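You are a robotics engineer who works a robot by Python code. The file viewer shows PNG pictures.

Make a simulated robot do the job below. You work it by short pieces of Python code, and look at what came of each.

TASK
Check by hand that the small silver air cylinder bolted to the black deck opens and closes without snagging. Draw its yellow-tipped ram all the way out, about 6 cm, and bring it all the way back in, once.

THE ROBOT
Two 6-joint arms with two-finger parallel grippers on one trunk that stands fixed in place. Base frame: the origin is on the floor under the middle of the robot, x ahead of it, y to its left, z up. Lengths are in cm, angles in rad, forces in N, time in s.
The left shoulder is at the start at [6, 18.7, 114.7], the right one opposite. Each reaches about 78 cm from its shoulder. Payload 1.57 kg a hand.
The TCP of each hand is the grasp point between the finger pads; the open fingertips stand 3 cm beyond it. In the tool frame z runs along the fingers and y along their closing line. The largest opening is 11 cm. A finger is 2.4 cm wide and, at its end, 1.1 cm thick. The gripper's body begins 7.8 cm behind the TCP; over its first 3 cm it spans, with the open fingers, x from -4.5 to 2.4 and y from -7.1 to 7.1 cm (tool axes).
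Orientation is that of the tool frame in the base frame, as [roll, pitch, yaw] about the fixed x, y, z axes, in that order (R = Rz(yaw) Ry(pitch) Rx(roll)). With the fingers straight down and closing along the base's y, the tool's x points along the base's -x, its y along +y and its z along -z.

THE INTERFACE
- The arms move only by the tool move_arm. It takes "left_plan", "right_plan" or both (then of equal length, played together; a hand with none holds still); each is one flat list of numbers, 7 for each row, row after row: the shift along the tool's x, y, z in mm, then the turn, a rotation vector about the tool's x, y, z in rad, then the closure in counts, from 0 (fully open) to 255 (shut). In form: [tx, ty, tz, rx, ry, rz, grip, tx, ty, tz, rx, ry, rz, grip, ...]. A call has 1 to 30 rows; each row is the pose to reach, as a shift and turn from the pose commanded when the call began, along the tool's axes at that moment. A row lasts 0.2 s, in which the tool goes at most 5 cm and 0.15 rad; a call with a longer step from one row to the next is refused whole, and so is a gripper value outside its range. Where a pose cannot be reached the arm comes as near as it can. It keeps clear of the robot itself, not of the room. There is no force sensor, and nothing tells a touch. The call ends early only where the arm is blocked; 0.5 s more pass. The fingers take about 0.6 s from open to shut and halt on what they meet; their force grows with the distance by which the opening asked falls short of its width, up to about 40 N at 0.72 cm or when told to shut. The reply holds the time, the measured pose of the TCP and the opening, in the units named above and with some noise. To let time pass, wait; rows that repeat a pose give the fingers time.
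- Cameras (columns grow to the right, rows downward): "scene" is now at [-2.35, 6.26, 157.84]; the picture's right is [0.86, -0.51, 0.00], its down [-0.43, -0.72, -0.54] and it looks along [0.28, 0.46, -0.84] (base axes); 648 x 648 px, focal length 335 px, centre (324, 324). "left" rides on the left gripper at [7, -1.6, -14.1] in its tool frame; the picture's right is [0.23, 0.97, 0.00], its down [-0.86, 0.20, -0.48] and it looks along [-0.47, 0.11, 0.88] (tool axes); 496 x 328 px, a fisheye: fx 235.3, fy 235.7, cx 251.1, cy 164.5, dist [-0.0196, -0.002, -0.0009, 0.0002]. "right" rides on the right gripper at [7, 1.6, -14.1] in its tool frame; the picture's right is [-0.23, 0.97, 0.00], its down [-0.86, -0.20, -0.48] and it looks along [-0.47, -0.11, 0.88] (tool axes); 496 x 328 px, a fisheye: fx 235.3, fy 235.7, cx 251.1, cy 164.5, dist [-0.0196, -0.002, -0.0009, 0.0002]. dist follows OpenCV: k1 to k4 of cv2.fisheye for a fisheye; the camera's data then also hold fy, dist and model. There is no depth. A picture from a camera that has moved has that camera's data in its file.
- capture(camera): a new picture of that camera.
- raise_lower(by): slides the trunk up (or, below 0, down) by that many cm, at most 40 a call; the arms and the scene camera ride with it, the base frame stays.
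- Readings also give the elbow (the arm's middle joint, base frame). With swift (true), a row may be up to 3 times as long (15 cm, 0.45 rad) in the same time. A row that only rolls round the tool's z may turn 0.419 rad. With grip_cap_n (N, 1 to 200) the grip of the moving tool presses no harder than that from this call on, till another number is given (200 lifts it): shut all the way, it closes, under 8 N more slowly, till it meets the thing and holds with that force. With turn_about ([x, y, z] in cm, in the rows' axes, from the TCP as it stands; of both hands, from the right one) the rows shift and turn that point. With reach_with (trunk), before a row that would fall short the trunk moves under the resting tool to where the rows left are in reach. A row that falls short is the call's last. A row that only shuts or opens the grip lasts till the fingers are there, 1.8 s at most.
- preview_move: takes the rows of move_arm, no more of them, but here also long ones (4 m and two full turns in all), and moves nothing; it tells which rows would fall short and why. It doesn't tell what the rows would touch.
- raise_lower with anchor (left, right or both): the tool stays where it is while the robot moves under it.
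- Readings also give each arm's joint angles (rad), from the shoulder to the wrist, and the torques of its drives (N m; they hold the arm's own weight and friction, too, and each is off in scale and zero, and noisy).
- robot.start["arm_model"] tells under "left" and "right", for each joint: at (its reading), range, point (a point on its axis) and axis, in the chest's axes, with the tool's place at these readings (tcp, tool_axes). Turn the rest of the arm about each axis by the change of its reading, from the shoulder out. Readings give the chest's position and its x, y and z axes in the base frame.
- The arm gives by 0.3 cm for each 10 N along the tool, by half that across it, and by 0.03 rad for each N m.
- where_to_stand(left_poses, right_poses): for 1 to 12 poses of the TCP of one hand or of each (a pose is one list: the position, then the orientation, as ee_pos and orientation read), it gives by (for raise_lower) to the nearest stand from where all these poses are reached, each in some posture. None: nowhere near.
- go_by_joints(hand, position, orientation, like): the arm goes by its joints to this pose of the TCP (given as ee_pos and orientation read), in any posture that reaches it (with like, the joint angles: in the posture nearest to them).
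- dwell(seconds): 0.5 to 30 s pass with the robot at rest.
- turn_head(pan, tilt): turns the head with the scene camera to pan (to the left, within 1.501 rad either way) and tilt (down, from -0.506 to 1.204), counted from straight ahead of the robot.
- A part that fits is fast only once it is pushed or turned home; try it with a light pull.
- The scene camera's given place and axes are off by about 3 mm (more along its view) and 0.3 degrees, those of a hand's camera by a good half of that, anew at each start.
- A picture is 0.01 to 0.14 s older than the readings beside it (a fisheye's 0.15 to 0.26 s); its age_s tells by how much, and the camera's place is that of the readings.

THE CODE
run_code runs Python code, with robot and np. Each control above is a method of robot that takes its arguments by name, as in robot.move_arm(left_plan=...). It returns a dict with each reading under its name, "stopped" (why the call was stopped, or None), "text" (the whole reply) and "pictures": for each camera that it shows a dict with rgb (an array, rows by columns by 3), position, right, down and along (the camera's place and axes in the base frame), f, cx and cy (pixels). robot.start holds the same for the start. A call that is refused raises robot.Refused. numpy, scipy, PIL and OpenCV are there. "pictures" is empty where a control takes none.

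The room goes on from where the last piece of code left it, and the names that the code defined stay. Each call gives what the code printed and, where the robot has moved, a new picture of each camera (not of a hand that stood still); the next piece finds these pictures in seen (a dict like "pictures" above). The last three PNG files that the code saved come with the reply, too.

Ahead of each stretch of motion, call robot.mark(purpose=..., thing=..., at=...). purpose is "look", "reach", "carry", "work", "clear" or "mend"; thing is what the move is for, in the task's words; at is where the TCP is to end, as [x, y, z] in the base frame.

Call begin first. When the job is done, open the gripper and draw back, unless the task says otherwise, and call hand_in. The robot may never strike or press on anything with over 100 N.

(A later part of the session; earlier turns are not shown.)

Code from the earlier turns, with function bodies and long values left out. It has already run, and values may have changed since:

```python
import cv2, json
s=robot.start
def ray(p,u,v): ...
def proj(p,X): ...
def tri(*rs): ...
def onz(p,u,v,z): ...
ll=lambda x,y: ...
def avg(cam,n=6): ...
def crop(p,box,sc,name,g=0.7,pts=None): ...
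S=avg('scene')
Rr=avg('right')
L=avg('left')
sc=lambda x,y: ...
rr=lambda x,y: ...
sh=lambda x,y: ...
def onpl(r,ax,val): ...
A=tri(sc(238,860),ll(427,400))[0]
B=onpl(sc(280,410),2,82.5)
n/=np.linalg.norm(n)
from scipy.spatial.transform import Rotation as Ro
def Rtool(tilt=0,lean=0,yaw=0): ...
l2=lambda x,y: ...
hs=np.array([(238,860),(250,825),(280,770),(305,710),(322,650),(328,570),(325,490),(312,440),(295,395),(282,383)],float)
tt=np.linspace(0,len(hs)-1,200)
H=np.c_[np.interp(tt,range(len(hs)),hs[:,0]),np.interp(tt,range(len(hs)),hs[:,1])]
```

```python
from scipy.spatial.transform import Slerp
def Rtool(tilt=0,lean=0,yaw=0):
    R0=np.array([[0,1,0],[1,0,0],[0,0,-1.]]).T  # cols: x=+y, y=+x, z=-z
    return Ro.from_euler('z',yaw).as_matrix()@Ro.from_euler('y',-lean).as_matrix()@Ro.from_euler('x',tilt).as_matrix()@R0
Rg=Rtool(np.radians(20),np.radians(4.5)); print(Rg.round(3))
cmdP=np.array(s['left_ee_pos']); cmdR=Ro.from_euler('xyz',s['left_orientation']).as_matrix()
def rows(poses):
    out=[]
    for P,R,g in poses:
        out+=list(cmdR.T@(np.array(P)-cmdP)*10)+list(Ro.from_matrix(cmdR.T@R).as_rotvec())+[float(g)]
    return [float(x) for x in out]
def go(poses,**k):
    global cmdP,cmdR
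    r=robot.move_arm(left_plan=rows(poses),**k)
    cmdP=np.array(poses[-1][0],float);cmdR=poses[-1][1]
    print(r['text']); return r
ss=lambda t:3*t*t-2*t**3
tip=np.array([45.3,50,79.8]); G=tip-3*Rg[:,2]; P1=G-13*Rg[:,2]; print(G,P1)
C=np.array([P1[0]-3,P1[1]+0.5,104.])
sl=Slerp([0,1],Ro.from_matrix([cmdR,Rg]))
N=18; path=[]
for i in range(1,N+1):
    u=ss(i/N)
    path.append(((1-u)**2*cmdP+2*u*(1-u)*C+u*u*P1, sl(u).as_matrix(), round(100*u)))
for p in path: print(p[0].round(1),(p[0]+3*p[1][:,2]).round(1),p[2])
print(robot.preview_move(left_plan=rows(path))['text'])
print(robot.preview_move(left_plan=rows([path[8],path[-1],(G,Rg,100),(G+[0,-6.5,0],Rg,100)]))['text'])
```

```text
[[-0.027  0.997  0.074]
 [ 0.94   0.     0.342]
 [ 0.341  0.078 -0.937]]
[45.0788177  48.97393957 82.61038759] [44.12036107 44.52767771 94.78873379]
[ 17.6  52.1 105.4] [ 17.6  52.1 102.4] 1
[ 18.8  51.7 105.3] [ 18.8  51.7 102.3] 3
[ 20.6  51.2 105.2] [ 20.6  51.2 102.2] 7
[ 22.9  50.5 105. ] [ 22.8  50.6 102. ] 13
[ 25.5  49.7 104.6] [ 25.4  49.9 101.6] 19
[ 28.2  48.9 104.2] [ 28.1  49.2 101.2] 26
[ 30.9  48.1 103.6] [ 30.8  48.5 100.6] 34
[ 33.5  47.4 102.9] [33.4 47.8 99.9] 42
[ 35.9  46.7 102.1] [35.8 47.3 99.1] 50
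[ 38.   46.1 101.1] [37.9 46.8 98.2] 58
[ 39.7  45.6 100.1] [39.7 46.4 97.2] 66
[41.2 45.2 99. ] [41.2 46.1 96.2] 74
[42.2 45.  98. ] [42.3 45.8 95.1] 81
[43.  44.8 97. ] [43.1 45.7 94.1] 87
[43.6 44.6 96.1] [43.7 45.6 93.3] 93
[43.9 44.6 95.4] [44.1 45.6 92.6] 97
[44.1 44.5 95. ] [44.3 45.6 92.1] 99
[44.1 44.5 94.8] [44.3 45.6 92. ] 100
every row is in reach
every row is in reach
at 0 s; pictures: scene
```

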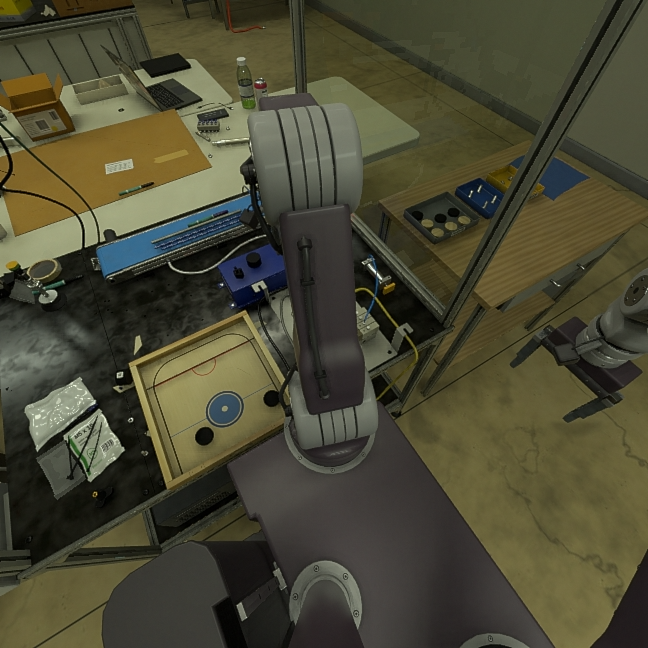

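```python
robot.mark(purpose="reach",thing="yellow tip of the air cylinder's ram",at=[float(x) for x in P1.round(1)])
r=go(path)
L1=avg('left'); S1=avg('scene',4); R1=avg('right',4)
crop(L1,(0,0,496,328),2.5,'a.png')
print(proj(L1,[45.3,50,81.5]))
crop(R1,(296,0,496,240),4,'b.png')
```

```text
t: 4.5
left_ee_pos: [43.97, 44.45, 95.07]
left_orientation: [3.053, -0.347, 1.604]
left_opening: 6.7
left_joint angles: [0.447, 0.693, 0.0, 1.724, -0.545, 0.562, -1.559]
left_joint torques: [-0.74, -14.07, 0.53, -2.13, -0.28, 0.08, 0.12]
left_elbow: [25.0, 27.42, 134.65]
right_ee_pos: [43.75, 5.69, 102.21]
right_orientation: [-3.14, -0.002, -3.141]
right_opening: 10.99
right_joint angles: [-0.574, 0.688, 0.0, 1.333, 0.0, 1.121, 0.574]
right_joint torques: [-0.35, -15.96, 0.92, -4.93, 0.01, 0.18, 0.1]
right_elbow: [23.44, -7.36, 134.66]
left joints allow a turn about the tool's z of: [1.396, -4.538]
trunk travel left (down, up): [-67.5, 31.5]
chest position: [0.05, 0.17, 114.64]
chest axes: [[1.0, 0.0, -0.0015], [0.0, 1.0, -0.0013], [0.0015, 0.0013, 1.0]]
head pan, tilt: [1.037, 0.998]
[252.78189478 100.81432139]
at 4 s; pictures: scene, left, a.png, b.png
```

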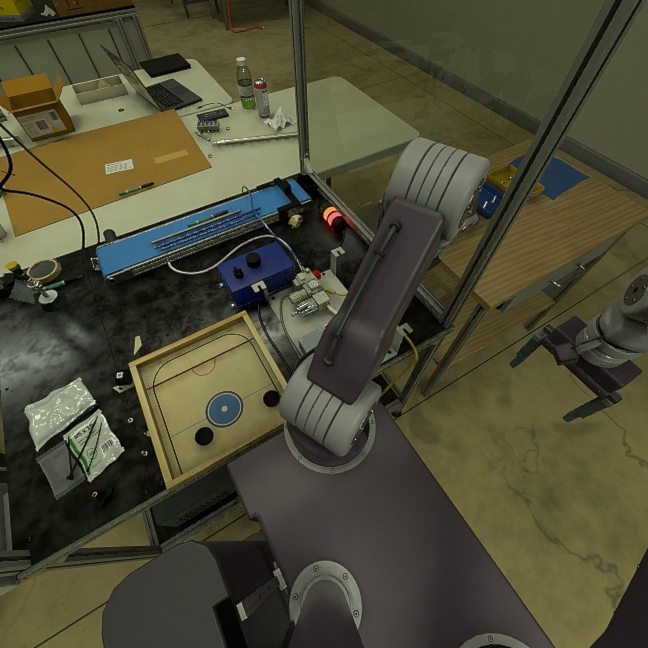

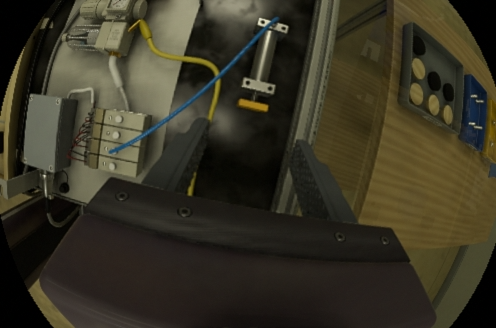

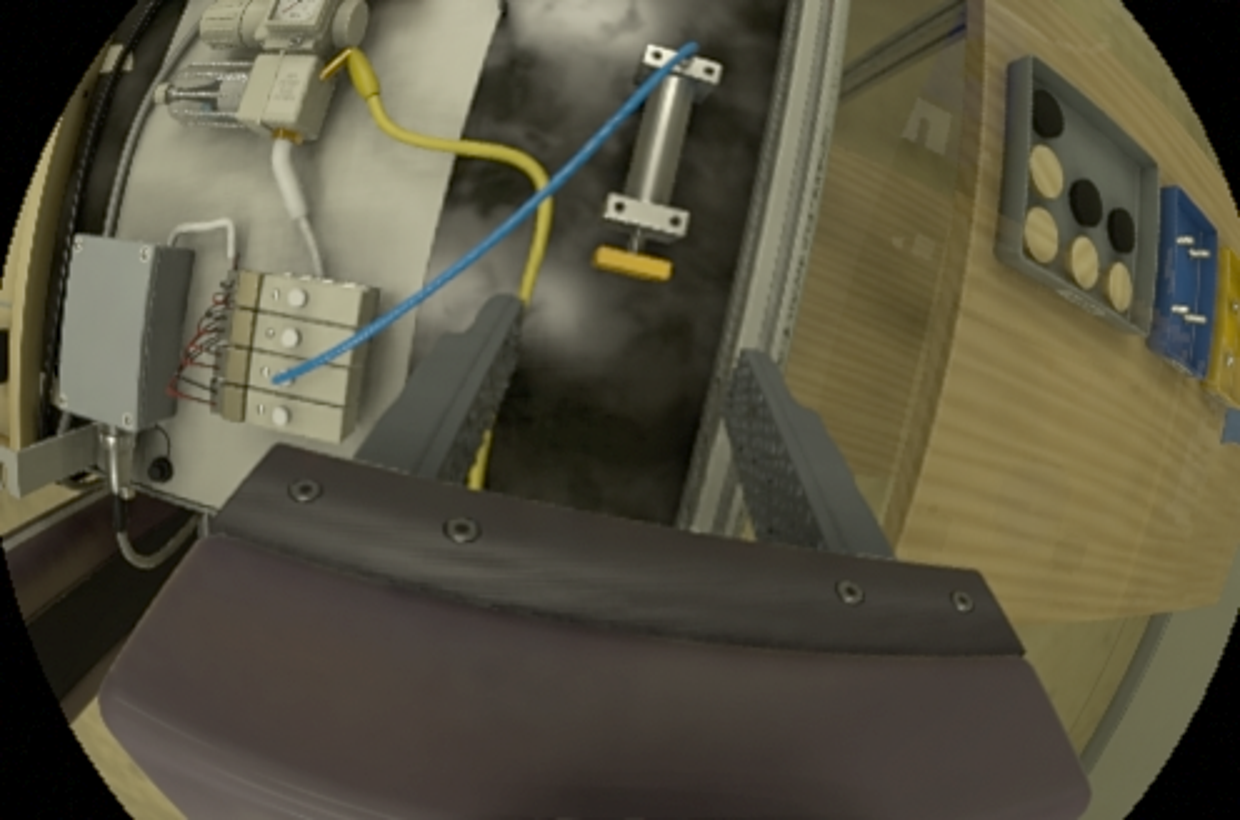

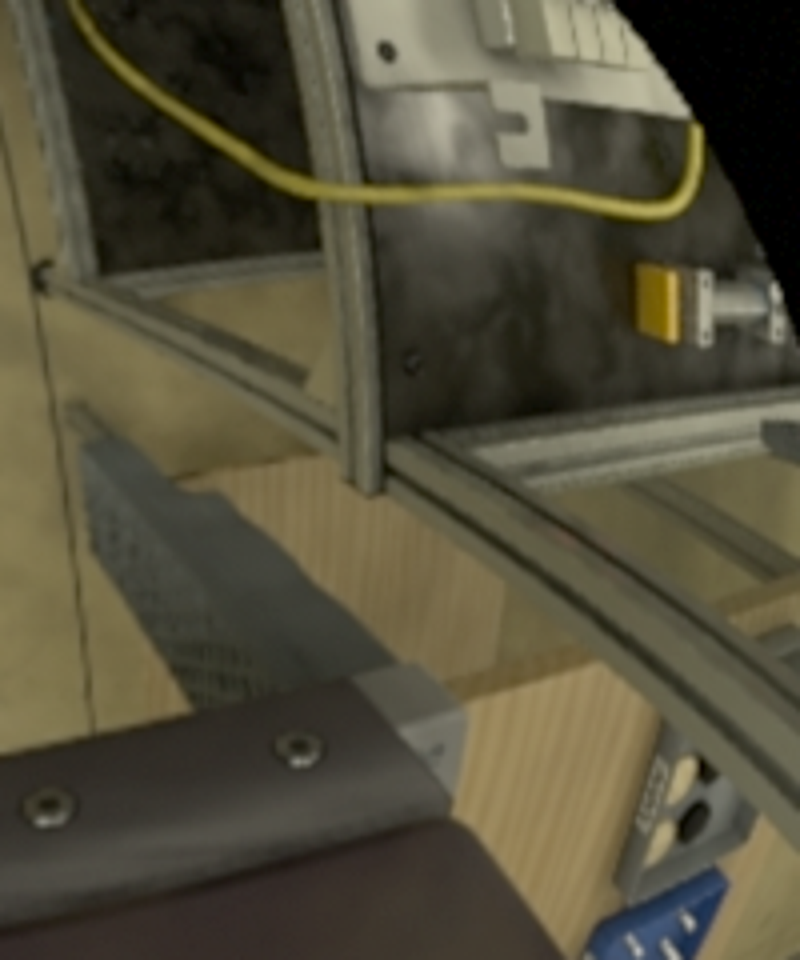

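```python
crop(L1,(220,10,310,120),10,'a.png',g=0.85)
crop(S,(350,245,410,305),16,'b.png',g=0.85)
crop(Rr,(440,50,496,106),16,'c.png',g=0.85)
print({k:v for k,v in L1.items() if k!='rgb'})
```

```text
{'position': array([ 41.15,  46.14, 110.6 ]), 'right': array([0.9634, 0.2157, 0.1588]), 'down': array([ 0.1884, -0.9671,  0.1709]), 'along': array([ 0.1904, -0.1348, -0.9724]), 'f': 235.3, 'cx': 251.1, 'cy': 164.5, 'fy': 235.7, 'dist': array([-0.0196, -0.002 , -0.0009,  0.0002]), 'model': 'fisheye', 'age_s': 0.211}
at 4 s; pictures: a.png, b.png, c.png
```

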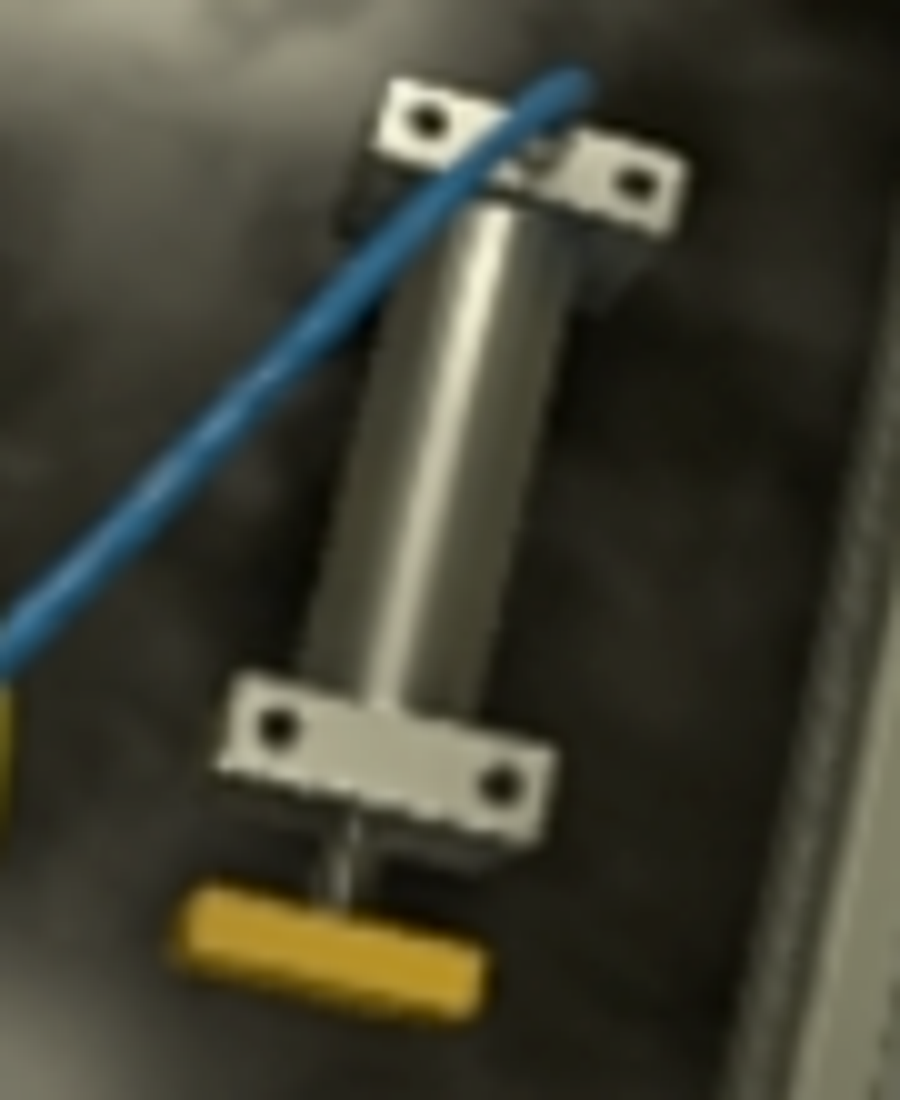

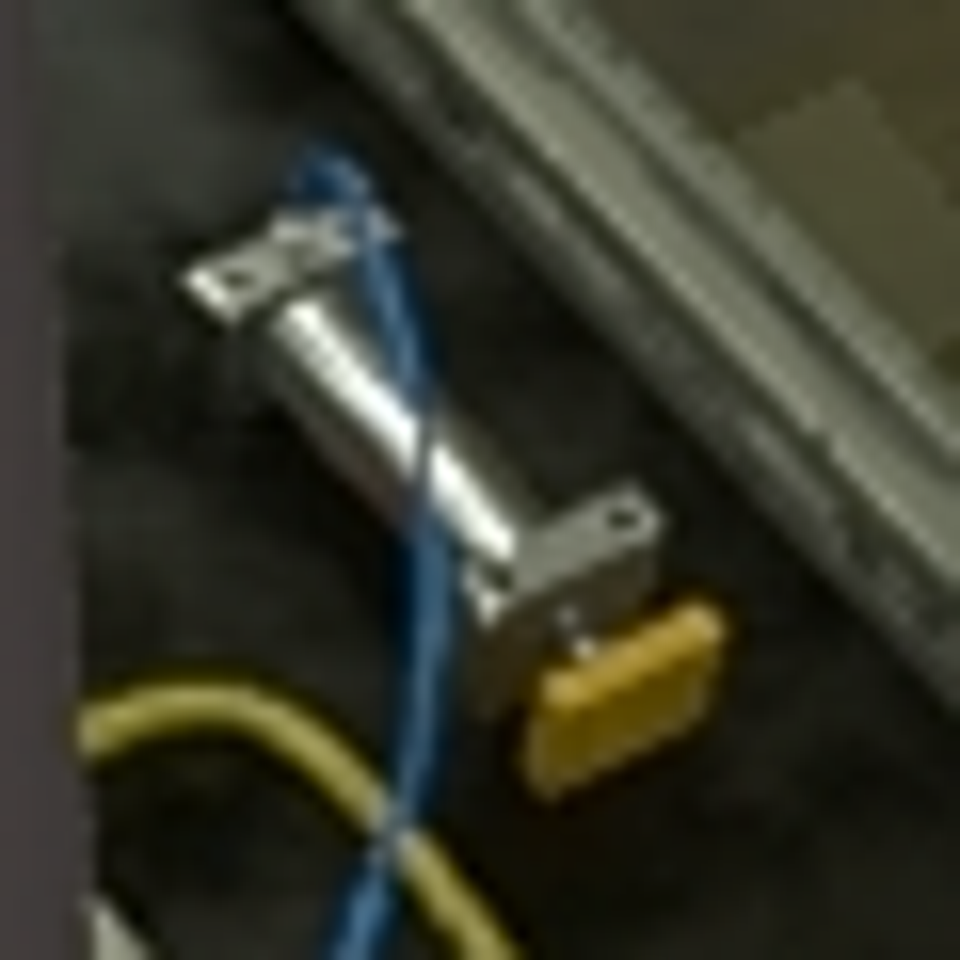

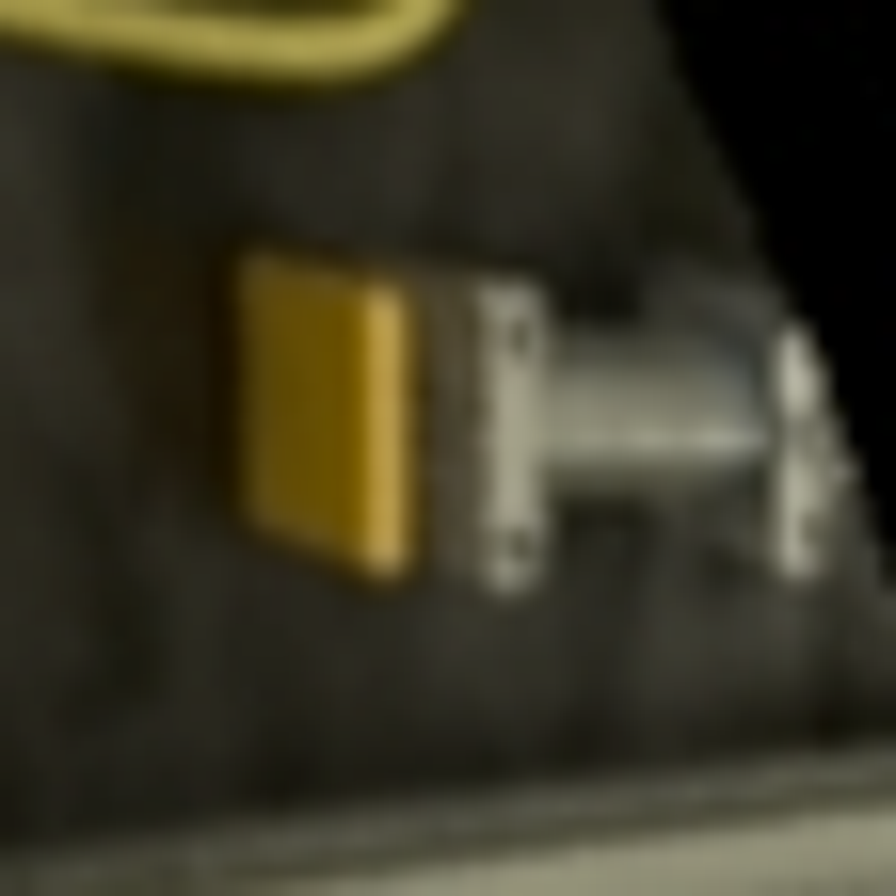

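```python
a=lambda x,y:ray(L1,220+x/10-.5,10+y/10-.5)
b=lambda x,y:ray(S,350+x/16-.5,245+y/16-.5)
c=lambda x,y:ray(Rr,440+x/16-.5,50+y/16-.5)
F={'f-':((279,728),(499,578),(520,335)),'f+':((501,786),(623,518),(520,545)),'r-':((428,121),(238,277),(812,365)),'r+':((635,183),None,(813,530)),
'p-':((183,922),(548,697),(383,285)),'p+':((482,980),(718,617),(385,578))}
for k,(x,y,z) in F.items():
    rs=[a(*x)]+([b(*y)] if y else [])+[c(*z)]
    print(k,tri(*rs),'L+R',tri(a(*x),c(*z)),'L+S',tri(a(*x),b(*y)) if y else '')
for z in (81.5,82,82.5):
    print(z,{k:list(map(float,onpl(a(*F[k][0]),2,z)[:2])) for k in F})
print('block corners',[onpl(a(*q),2,82.2) for q in [(218,765),(535,845),(558,750),(240,672)]])
print('plate corners',[onpl(a(*q),2,81.6) for q in [(198,885),(488,948),(473,1018),(180,952)]])
a2=lambda x,y:ray(L1,x/2.5-.5,y/2.5-.5)
for q in [(280,380),(350,343),(420,296),(480,250),(545,193),(600,138),(650,85),(690,47)]:
    res=[tri(sc(*h),a2(*q)) for h in H]
    i=int(np.argmin([r[1][0] for r in res])); print(q,H[i].round(),res[i])
print('plate bolt L0/L1',tri(ll(362,213),a2(160,468)))
print('rail base',[onpl(a2(*q),2,78.6) for q in [(785,20),(742,250),(678,520)]])
```

```text
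f- (array([43.92, 52.05, 82.48]), [0.15, 0.35, 0.34]) L+R (array([43.87, 52.02, 82.2 ]), [0.18, 0.18]) L+S (array([43.88, 51.93, 83.11]), [0.13, 0.13])
f+ (array([46.72, 52.04, 82.51]), [0.16, 0.34, 0.32]) L+R (array([46.7 , 51.97, 82.28]), [0.18, 0.18]) L+S (array([46.6 , 51.88, 83.21]), [0.13, 0.13])
r- (array([44.13, 60.77, 82.27]), [0.12, 0.33, 0.21]) L+R (array([44.08, 60.77, 82.03]), [0.01, 0.01]) L+S (array([43.94, 60.4 , 83.05]), [0.14, 0.14])
r+ (array([46.69, 60.66, 82.21]), [0.2, 0.2]) L+R (array([46.69, 60.66, 82.21]), [0.2, 0.2]) L+S 
p- (array([43.38, 49.57, 81.89]), [0.17, 0.45, 0.39]) L+R (array([43.33, 49.47, 81.55]), [0.16, 0.16]) L+S (array([43.28, 49.45, 82.72]), [0.17, 0.17])
p+ (array([47.25, 49.69, 81.75]), [0.1, 0.37, 0.32]) L+R (array([47.22, 49.63, 81.46]), [0.12, 0.12]) L+S (array([47.05, 49.54, 82.59]), [0.07, 0.07])
81.5 {'f-': [44.12, 52.15], 'f+': [47.03, 52.13], 'r-': [44.14, 61.05], 'r+': [47.04, 61.03], 'p-': [43.5, 49.46], 'p+': [47.34, 49.62]}
82 {'f-': [44.07, 52.05], 'f+': [46.93, 52.02], 'r-': [44.09, 60.79], 'r+': [46.94, 60.77], 'p-': [43.46, 49.4], 'p+': [47.23, 49.56]}
82.5 {'f-': [44.02, 51.94], 'f+': [46.83, 51.92], 'r-': [44.04, 60.53], 'r+': [46.84, 60.52], 'p-': [43.42, 49.35], 'p+': [47.13, 49.5]}
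block corners [array([43.43, 51.37, 82.2 ]), array([47.47, 51.36, 82.2 ]), array([47.5 , 52.63, 82.2 ]), array([43.43, 52.58, 82.2 ])]
plate corners [array([43.57, 49.94, 81.6 ]), array([47.3 , 50.03, 81.6 ]), array([47.31, 49.11, 81.6 ]), array([43.53, 49.07, 81.6 ])]
(280, 380) [284. 760.] (array([32.11, 41.98, 89.98]), [0.0, 0.0])
(350, 343) [303. 714.] (array([34.41, 43.76, 89.03]), [0.07, 0.07])
(420, 296) [267. 793.] (array([35.22, 45.78, 80.87]), [0.0, 0.0])
(480, 250) [325. 615.] (array([38.54, 48.04, 87.58]), [0.01, 0.01])
(545, 193) [327. 543.] (array([40.51, 50.72, 87.93]), [0.01, 0.01])
(600, 138) [322. 480.] (array([42.07, 53.32, 88.2 ]), [0.02, 0.02])
(650, 85) [306. 425.] (array([43.52, 56.35, 87.76]), [0.0, 0.0])
(690, 47) [288. 388.] (array([45.  , 59.5 , 86.32]), [0.01, 0.01])
plate bolt L0/L1 (array([19.63, 33.27, 80.46]), [0.11, 0.11])
rail base [array([51.74, 68.21, 78.6 ]), array([51.79, 52.16, 78.6 ]), array([51.73, 35.94, 78.6 ])]
at 4 s; pictures: none, as the robot has not moved
```

```python
print('yellow hose',[onpl(a2(*q),2,79) for q in [(545,200),(535,270),(480,470)]])
off=np.array([-0.12,-0.05,0.2])   # measured minus commanded
tip=np.array([45.37,49.5,80.0]); G=tip-3*Rg[:,2]; Gc=G-off
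P0=cmdP.copy();N=9
path=[(P0+(Gc-P0)*ss(i/N),Rg,round(100+16*min(1,i/4))) for i in range(1,N+1)]
robot.mark(purpose="reach",thing="yellow tip of the air cylinder's ram",at=[float(x) for x in G.round(1)])
r=go(path); print(G)
L2=avg('left'); R2=avg('right',4)
crop(L2,(170,10,350,210),6,'a.png',g=0.8)
crop(R2,(416,30,496,130),10,'b.png')
```

```text
yellow hose [array([40.35, 52.13, 79.  ]), array([40.69, 48.29, 79.  ]), array([39.84, 37.01, 79.  ])]
t: 6.7
left_ee_pos: [45.13, 48.49, 82.78]
left_orientation: [3.058, -0.349, 1.597]
left_opening: 6.0
left_joint angles: [0.518, 1.075, 0.0, 1.508, -0.724, 0.405, -1.428]
left_joint torques: [-0.93, -15.11, 0.6, -1.97, -0.26, 0.06, 0.11]
left_elbow: [29.32, 32.3, 125.35]
right_ee_pos: [43.75, 5.69, 102.22]
right_orientation: [-3.14, -0.002, -3.141]
right_opening: 10.99
right_joint angles: [-0.574, 0.686, 0.0, 1.335, 0.0, 1.121, 0.574]
right_joint torques: [-0.43, -15.34, 0.95, -5.14, 0.02, 0.25, 0.09]
right_elbow: [23.44, -7.36, 134.66]
left joints allow a turn about the tool's z of: [1.571, -4.363]
trunk travel left (down, up): [-67.5, 31.5]
chest position: [0.06, 0.19, 114.64]
chest axes: [[1.0, 0.0, -0.0016], [0.0, 1.0, -0.0015], [0.0016, 0.0015, 1.0]]
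head pan, tilt: [1.037, 0.998]
[45.1488177  48.47393957 82.81038759]
at 7 s; pictures: scene, left, a.png, b.png
```

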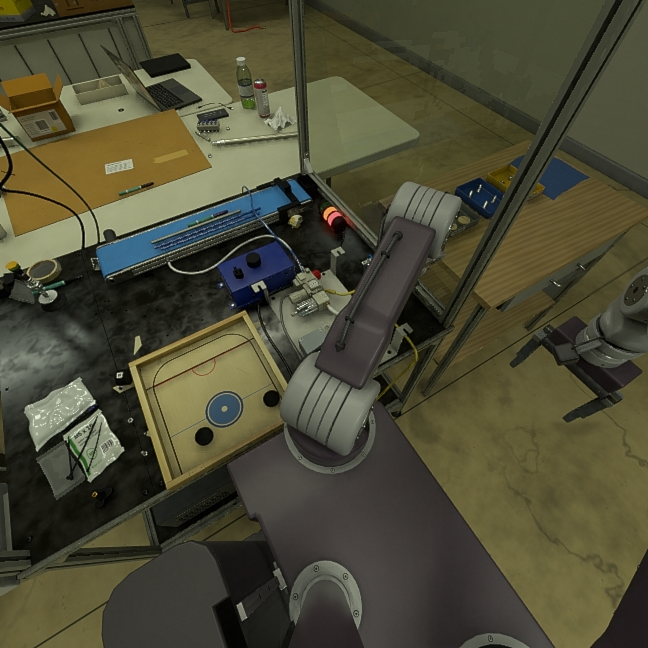

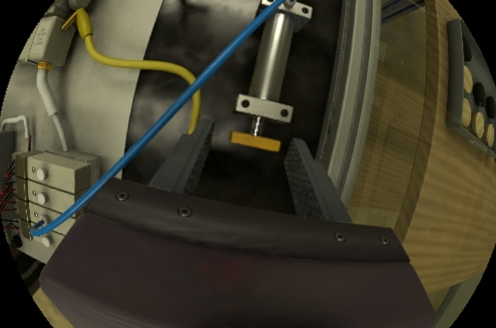

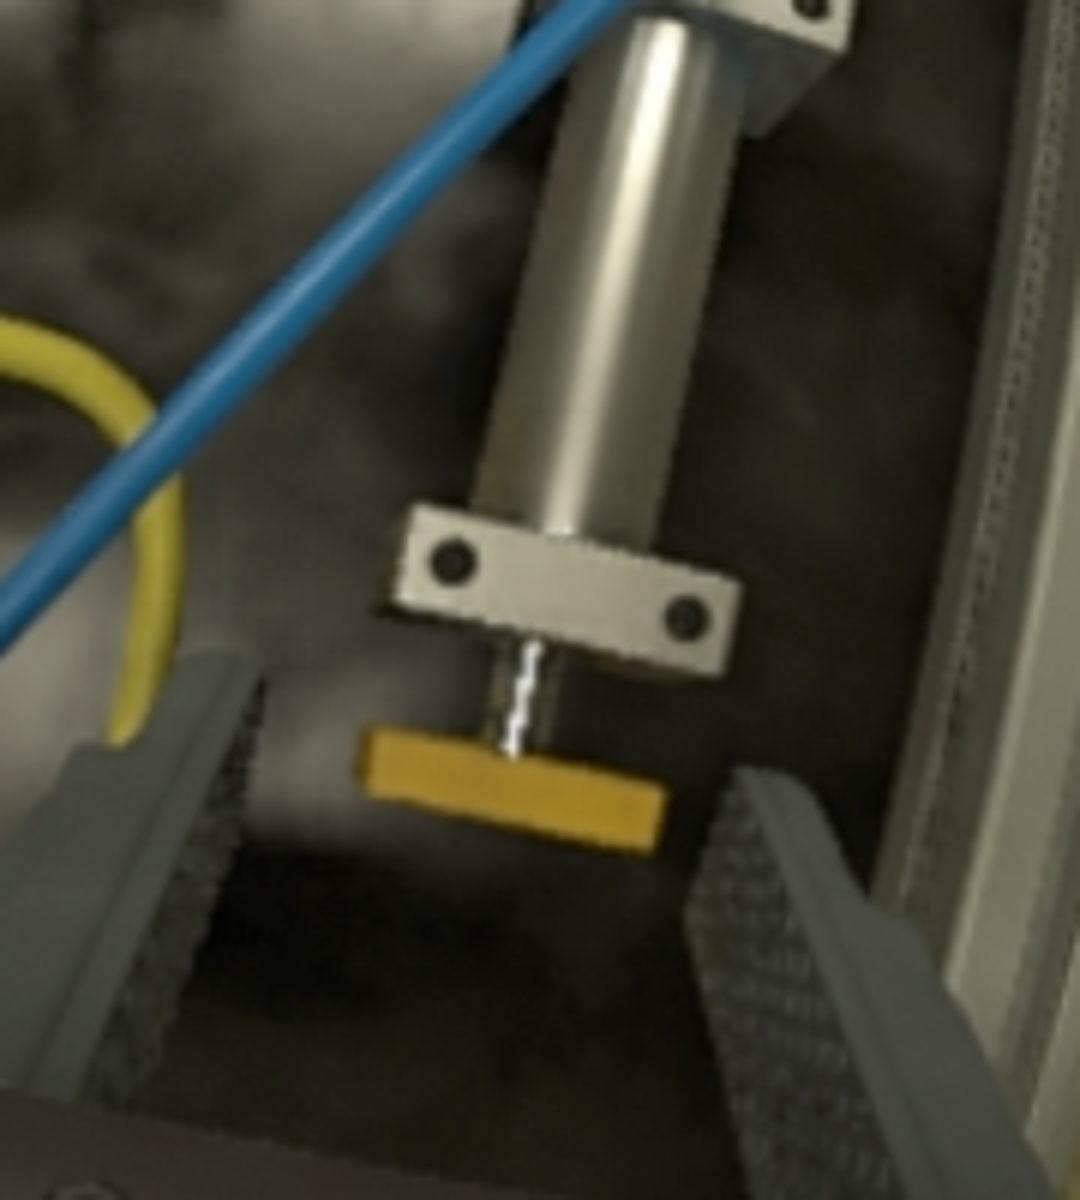

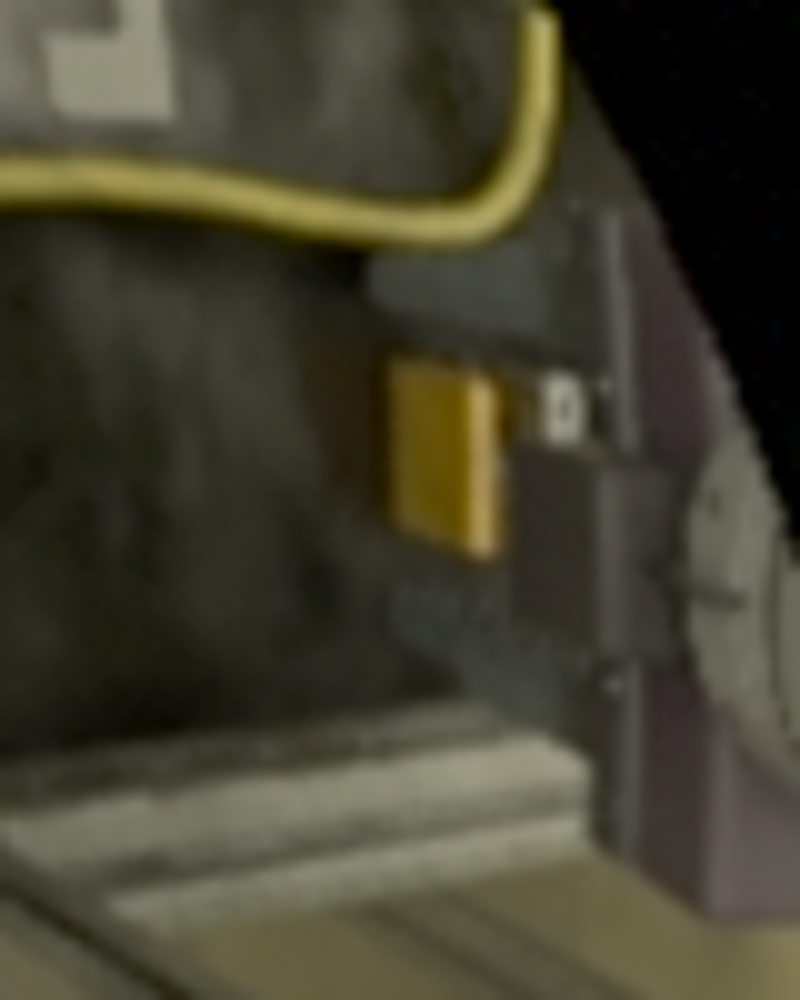

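```python
d=lambda x,y:ray(L2,170+x/6-.5,10+y/6-.5)
print('bolts',tri(a(279,728),d(453,560)),tri(a(501,786),d(685,618)))
print('bolts',[onpl(d(*q),2,82.3) for q in [(453,560),(685,618)]])
print('block',[onpl(d(*q),2,82.2) for q in [(395,600),(722,677),(742,583),(415,503)]])
for z in (81.4,81.7,82): print('plate',z,[onpl(d(*q),2,z) for q in [(378,728),(668,790),(654,855),(366,793)]])
Pm=np.array(r['left_ee_pos']);Rm=Ro.from_euler('xyz',r['left_orientation']).as_matrix()
def topad(ry,yy):
    o,v=ry; o=Rm.T@(o-Pm); v=Rm.T@v; return (o+v*(yy-o[1])/v[1]).round(2)
def toz(ry,zz):
    o,v=ry; o=Rm.T@(o-Pm); v=Rm.T@v; return (o+v*(zz-o[2])/v[2]).round(2)
print('tips at tool z=3',[toz(d(*q),3) for q in [(266,678),(735,775),(686,905),(245,810)]])
print('plate corners in tool', [(Rm.T@(onpl(d(*q),2,81.7)-Pm)).round(2) for q in [(378,728),(668,790),(654,855),(366,793)]])
pts=[Pm+Rm@np.array([x,y,z]) for x in(-1.2,1.2) for y in(-3,3) for z in (3,2,1,0)]
crop(L2,(170,70,350,210),6,'a.png',g=0.6,pts=pts)
```

```text
bolts (array([44.15, 52.03, 82.14]), [0.09, 0.09]) (array([46.78, 51.86, 83.03]), [0.07, 0.07])
bolts [array([44.23, 52.02, 82.3 ]), array([47.05, 51.99, 82.3 ])]
block [array([43.69, 51.43, 82.2 ]), array([47.68, 51.42, 82.2 ]), array([47.68, 52.59, 82.2 ]), array([43.67, 52.58, 82.2 ])]
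plate 81.4 [array([43.87, 49.94, 81.4 ]), array([47.56, 49.95, 81.4 ]), array([47.57, 49.11, 81.4 ]), array([43.89, 49.14, 81.4 ])]
plate 81.7 [array([43.84, 49.94, 81.7 ]), array([47.48, 49.95, 81.7 ]), array([47.48, 49.13, 81.7 ]), array([43.86, 49.16, 81.7 ])]
plate 82 [array([43.82, 49.95, 82.  ]), array([47.39, 49.95, 82.  ]), array([47.39, 49.15, 82.  ]), array([43.84, 49.18, 82.  ])]
tips at tool z=3 [array([ 0.79, -2.92,  3.  ]), array([0.87, 3.37, 3.  ]), array([-1.15,  3.28,  3.  ]), array([-1.11, -2.89,  3.  ])]
plate corners in tool [array([ 1.02, -1.37,  1.41]), array([0.94, 2.25, 1.69]), array([0.17, 2.26, 1.41]), array([ 0.29, -1.35,  1.15])]
at 7 s; pictures: a.png
```

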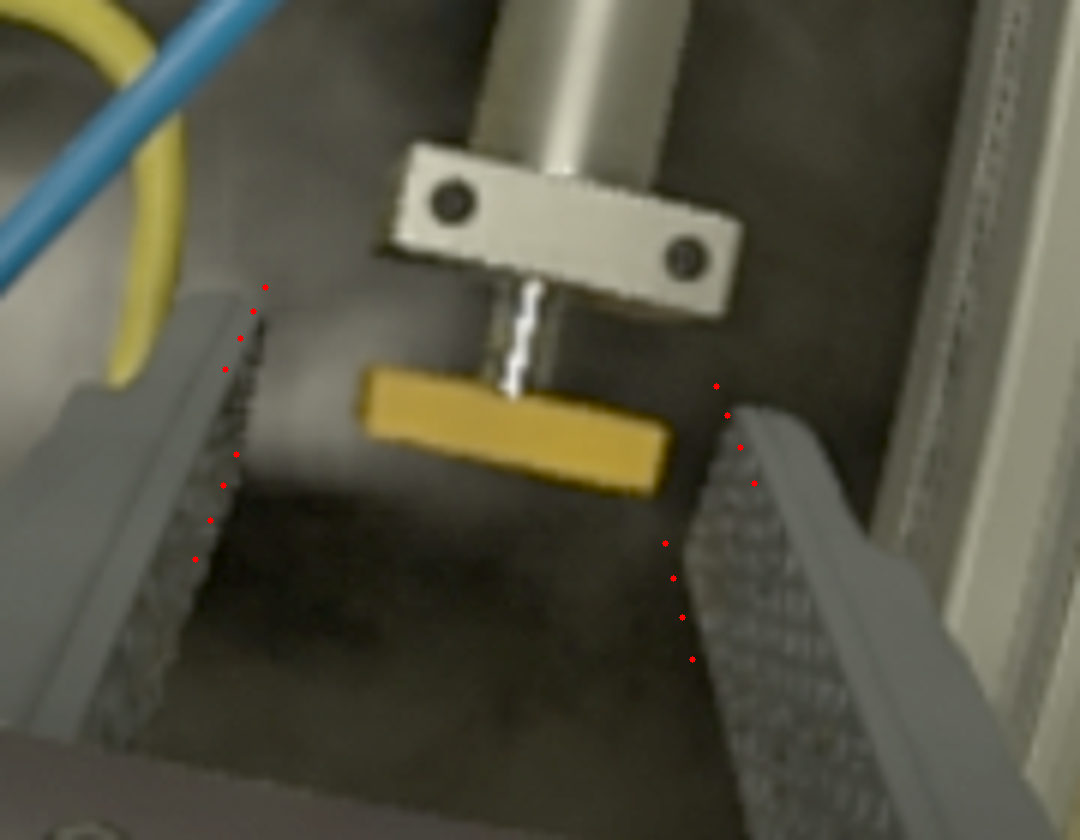

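```python
Gc=cmdP+np.array([0.25,0.15,-0.1])
robot.mark(purpose="reach",thing="yellow tip of the air cylinder's ram",at=[float(x) for x in (Gc+off).round(1)])
r=go([(Gc,Rg,130),(Gc,Rg,255)],grip_cap_n=25)
L3=avg('left')
crop(L3,(170,10,350,210),6,'a.png',g=0.8)
```

```text
t: 8.0
left_ee_pos: [45.45, 48.53, 82.79]
left_orientation: [3.067, -0.351, 1.593]
left_opening: 3.7
left_joint angles: [0.517, 1.087, 0.0, 1.485, -0.709, 0.421, -1.447]
left_joint torques: [-0.84, -17.41, 0.55, -2.61, -0.33, -0.24, 0.18]
left_elbow: [29.42, 32.09, 124.79]
right_ee_pos: [43.77, 5.71, 102.21]
right_orientation: [-3.14, -0.002, -3.141]
right_opening: 10.99
right_joint angles: [-0.574, 0.688, 0.0, 1.333, 0.0, 1.121, 0.574]
right_joint torques: [-0.33, -15.94, 0.87, -4.66, 0.02, 0.11, 0.09]
right_elbow: [23.44, -7.36, 134.66]
left joints allow a turn about the tool's z of: [1.571, -4.363]
trunk travel left (down, up): [-67.5, 31.5]
chest position: [0.08, 0.21, 114.63]
chest axes: [[1.0, 0.0, -0.0018], [0.0, 1.0, -0.0017], [0.0018, 0.0017, 1.0]]
head pan, tilt: [1.037, 0.998]
at 8 s; pictures: scene, left, a.png
```

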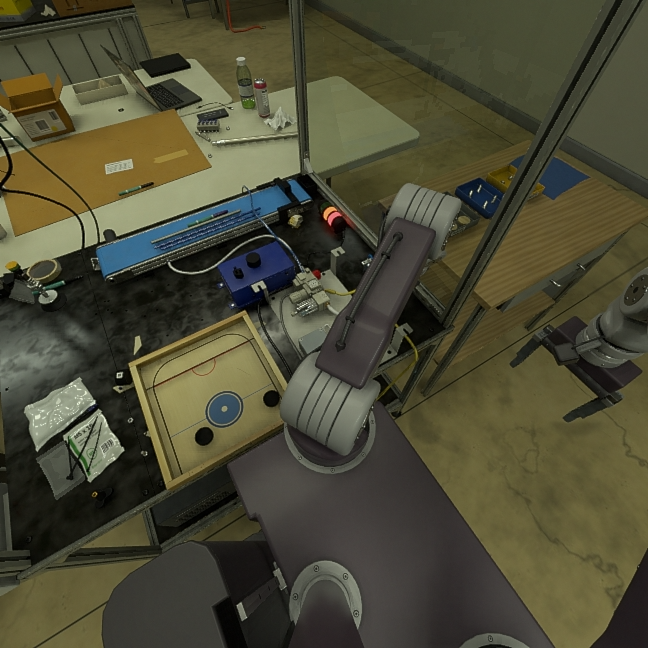

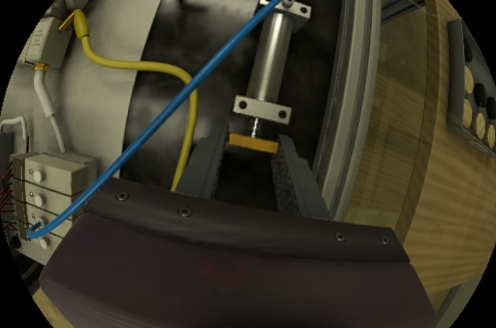

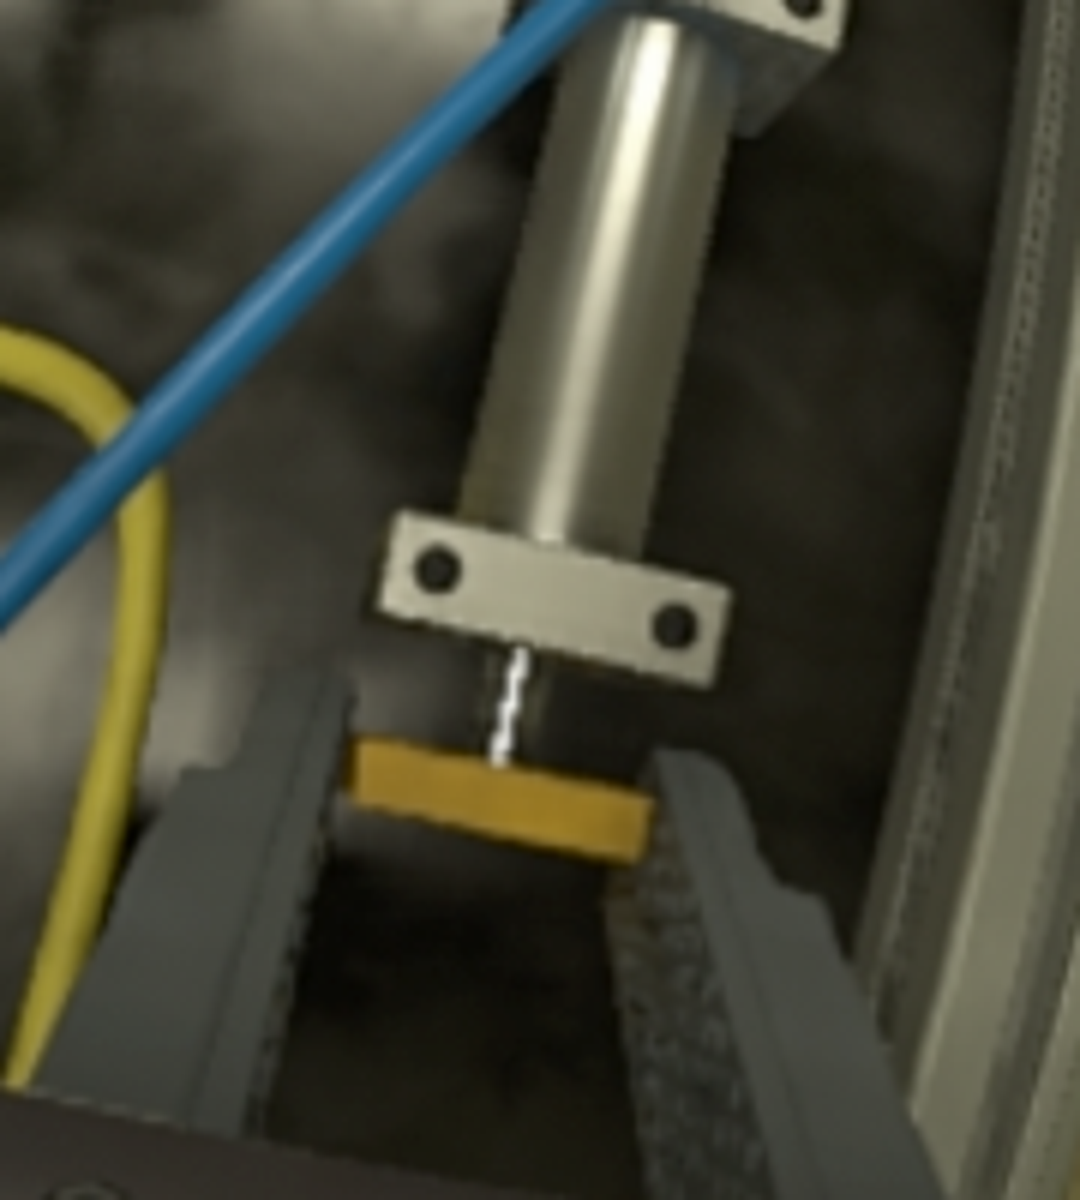

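```python
Pm=np.array(r['left_ee_pos']);Rm=Ro.from_euler('xyz',r['left_orientation']).as_matrix(); Pin=Pm.copy(); Gin=cmdP.copy(); tq0=np.array(r['left_joint torques'])
def tox(ry,xx):
    o,v=ry; o=Rm.T@(o-Pm); v=Rm.T@v; return (o+v*(xx-o[0])/v[0]).round(2)
e=lambda x,y:ray(L3,x/2.5-.5,y/2.5-.5)
print([tox(e(*q),2.4) for q in [(275,447),(980,570),(210,535),(1025,655),(100,690),(1090,790)]])
for hw in (5.6,):
    for z in (-7.8,-10.8):
        print(hw,z,(Pm+[0,-6.2,0]+Rm@np.array([-4.5,-hw,z])).round(1))
R3=avg('right',4)
pts=[Pm+Rm@np.array([x,y,z]) for x in(-4.5,) for y in(-5.6,5.6) for z in (-7.8,-10.8)]
crop(R3,(396,0,496,140),8,'b.png',pts=pts)
```

```text
[array([ 2.4 , -5.44, -8.44]), array([ 2.4 ,  5.24, -8.34]), array([  2.4 ,  -5.36, -10.27]), array([  2.4 ,   5.15, -10.21]), array([  2.4 ,  -5.44, -12.61]), array([  2.4 ,   5.15, -12.61])]
5.6 -7.8 [39.4 35.4 88.2]
5.6 -10.8 [39.2 34.4 91. ]
at 8 s; pictures: b.png
```

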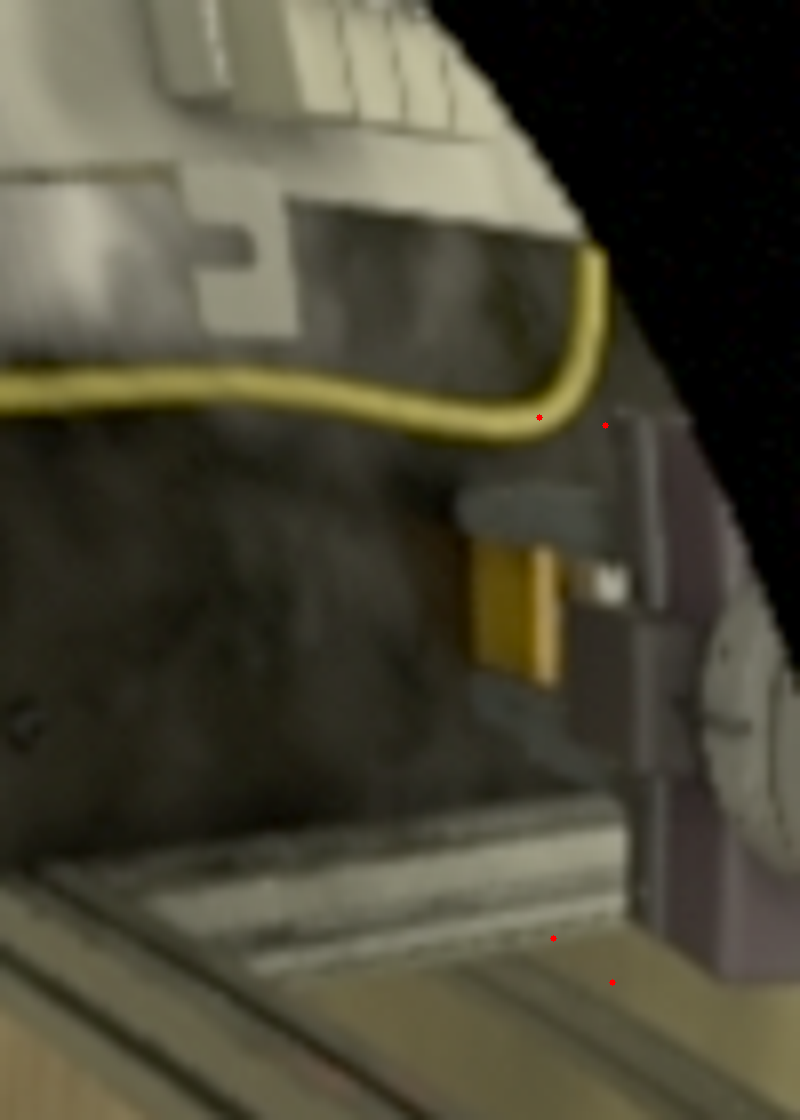

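```python
robot.mark(purpose="work",thing="air cylinder's ram, drawn out",at=[float(x) for x in (Pin+[0,-6,0]).round(1)])
N=10
r=go([(Gin+np.array([0,-5.7*ss(i/N),0]),Rg,255) for i in range(1,N+1)])
L4=avg('left')
crop(L4,(170,10,350,210),6,'a.png',g=0.8)
print(np.array(r['left_ee_pos'])-Pin, np.array(r['left_joint torques'])-tq0)
```

```text
t: 10.5
left_ee_pos: [45.43, 43.44, 82.66]
left_orientation: [3.067, -0.361, 1.594]
left_opening: 3.71
left_joint angles: [0.394, 1.037, 0.0, 1.628, -0.883, 0.407, -1.147]
left_joint torques: [-6.45, -15.29, 0.6, -0.39, 1.0, -1.82, 0.35]
left_elbow: [30.14, 28.58, 126.52]
right_ee_pos: [43.67, 5.87, 102.36]
right_orientation: [-3.138, -0.002, -3.141]
right_opening: 10.99
right_joint angles: [-0.571, 0.684, 0.0, 1.339, 0.0, 1.119, 0.571]
right_joint torques: [-0.87, -15.25, 0.94, -5.14, 0.03, 0.29, 0.14]
right_elbow: [23.39, -7.59, 135.2]
left joints allow a turn about the tool's z of: [1.745, -4.189]
trunk travel left (down, up): [-67.5, 31.5]
chest position: [0.16, 0.47, 114.65]
chest axes: [[1.0, -0.0002, -0.0015], [0.0002, 1.0, -0.0036], [0.0015, 0.0036, 1.0]]
head pan, tilt: [1.037, 0.998]
[-0.02 -5.09 -0.13] [-5.61  2.12  0.05  2.22  1.33 -1.58  0.17]
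at 10 s; pictures: scene, left, a.png
```

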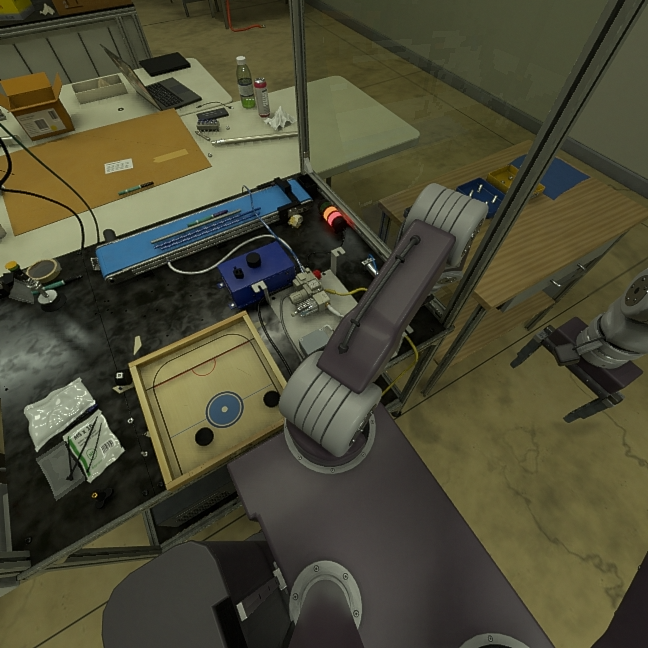

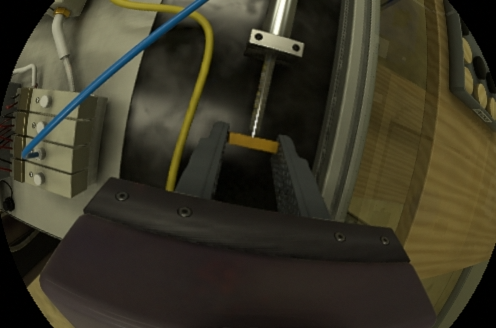

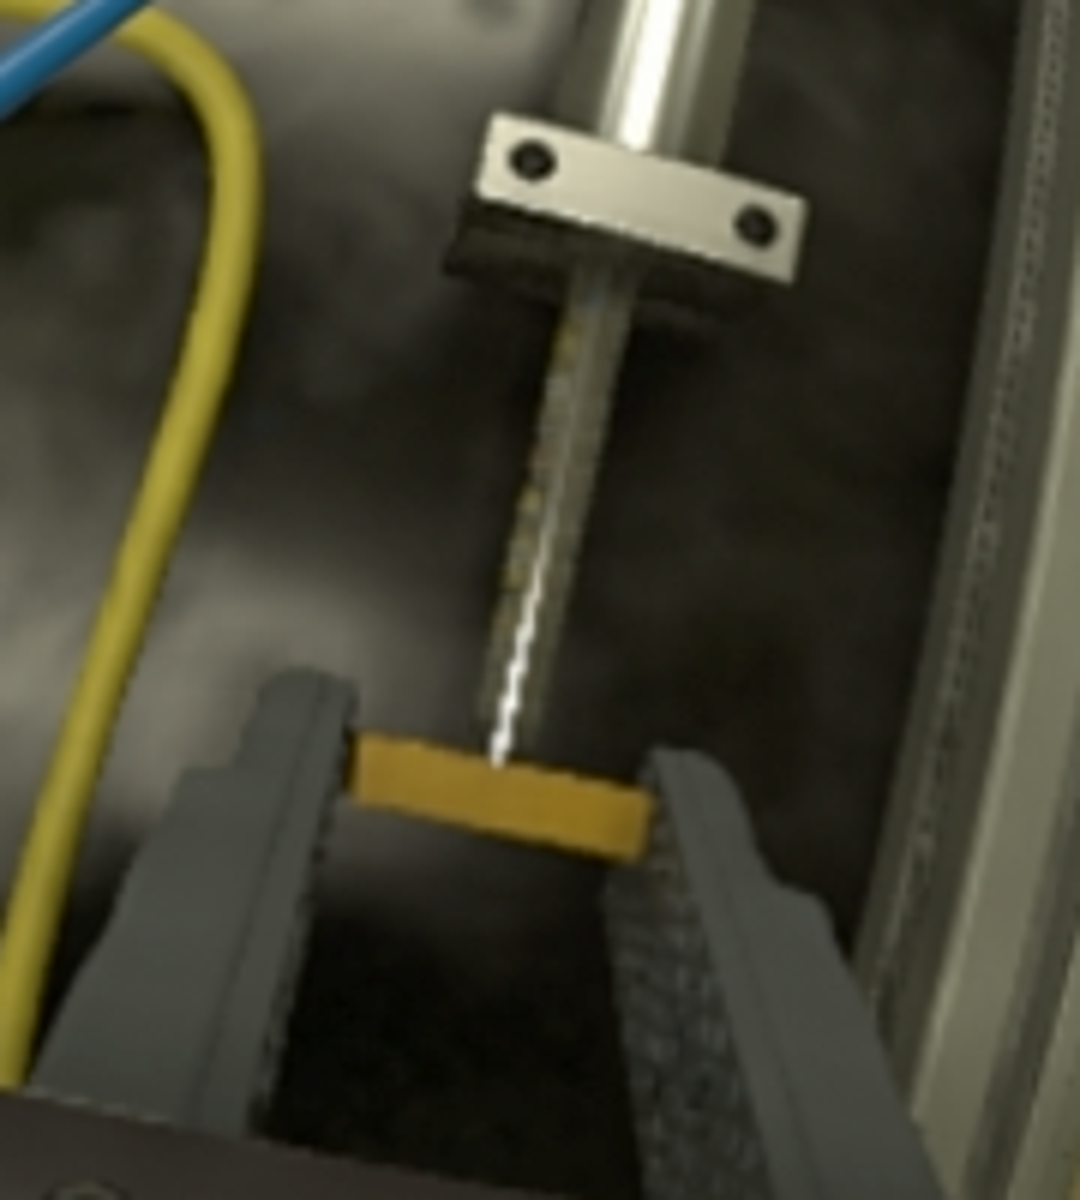

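```python
def gap(p,show=True):
    im=p['rgb'].astype(float)
    sub=im[110:175,215:300]
    m=(sub[...,0]>110)&(sub[...,2]<0.45*sub[...,0])&(sub[...,1]<0.86*sub[...,0])
    n,lab,st,cen=cv2.connectedComponentsWithStats(m.astype(np.uint8))
    i=1+np.argmax(st[1:,4]); pc=cen[i]+[215,110]
    Pp=onpl(ray(p,*pc),2,81.7)
    bs=[]
    for X in ([44.2,52.0,82.3],[47.0,52.0,82.3]):
        q=proj(p,X); g=cv2.GaussianBlur(im.mean(2),(0,0),1.5)
        for it in range(4):
            u,v=np.round(q).astype(int); yy,xx=np.mgrid[v-5:v+6,u-5:u+6]
            w=np.clip(85-im.mean(2)[v-5:v+6,u-5:u+6],0,None)*(np.hypot(xx-q[0],yy-q[1])<5.2)
            q=np.array([(w*xx).sum(),(w*yy).sum()])/w.sum()
        bs.append(onpl(ray(p,*q),2,82.3))
    Bm=np.mean(bs,0)
    if show: print('plate px',pc.round(1),Pp,'bolts',bs,'dist',round(Bm[1]-Pp[1],2))
    return Bm[1]-Pp[1]
g2,g3,g4=gap(L2),gap(L3),gap(L4); print('extension',g4-g2)
```

```text
plate px [255.1 141.1] [45.59 49.55 81.7 ] bolts [array([44.24, 51.99, 82.3 ]), array([47.08, 51.98, 82.3 ])] dist 2.44
plate px [251.8 142.5] [45.42 49.49 81.7 ] bolts [array([44.14, 51.93, 82.3 ]), array([47.01, 51.93, 82.3 ])] dist 2.44
plate px [250.6 141.5] [45.32 44.48 81.7 ] bolts [array([44.15, 52.07, 82.3 ]), array([47.01, 52.06, 82.3 ])] dist 7.59
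extension 5.149999999999999
at 10 s; pictures: none, as the robot has not moved
```

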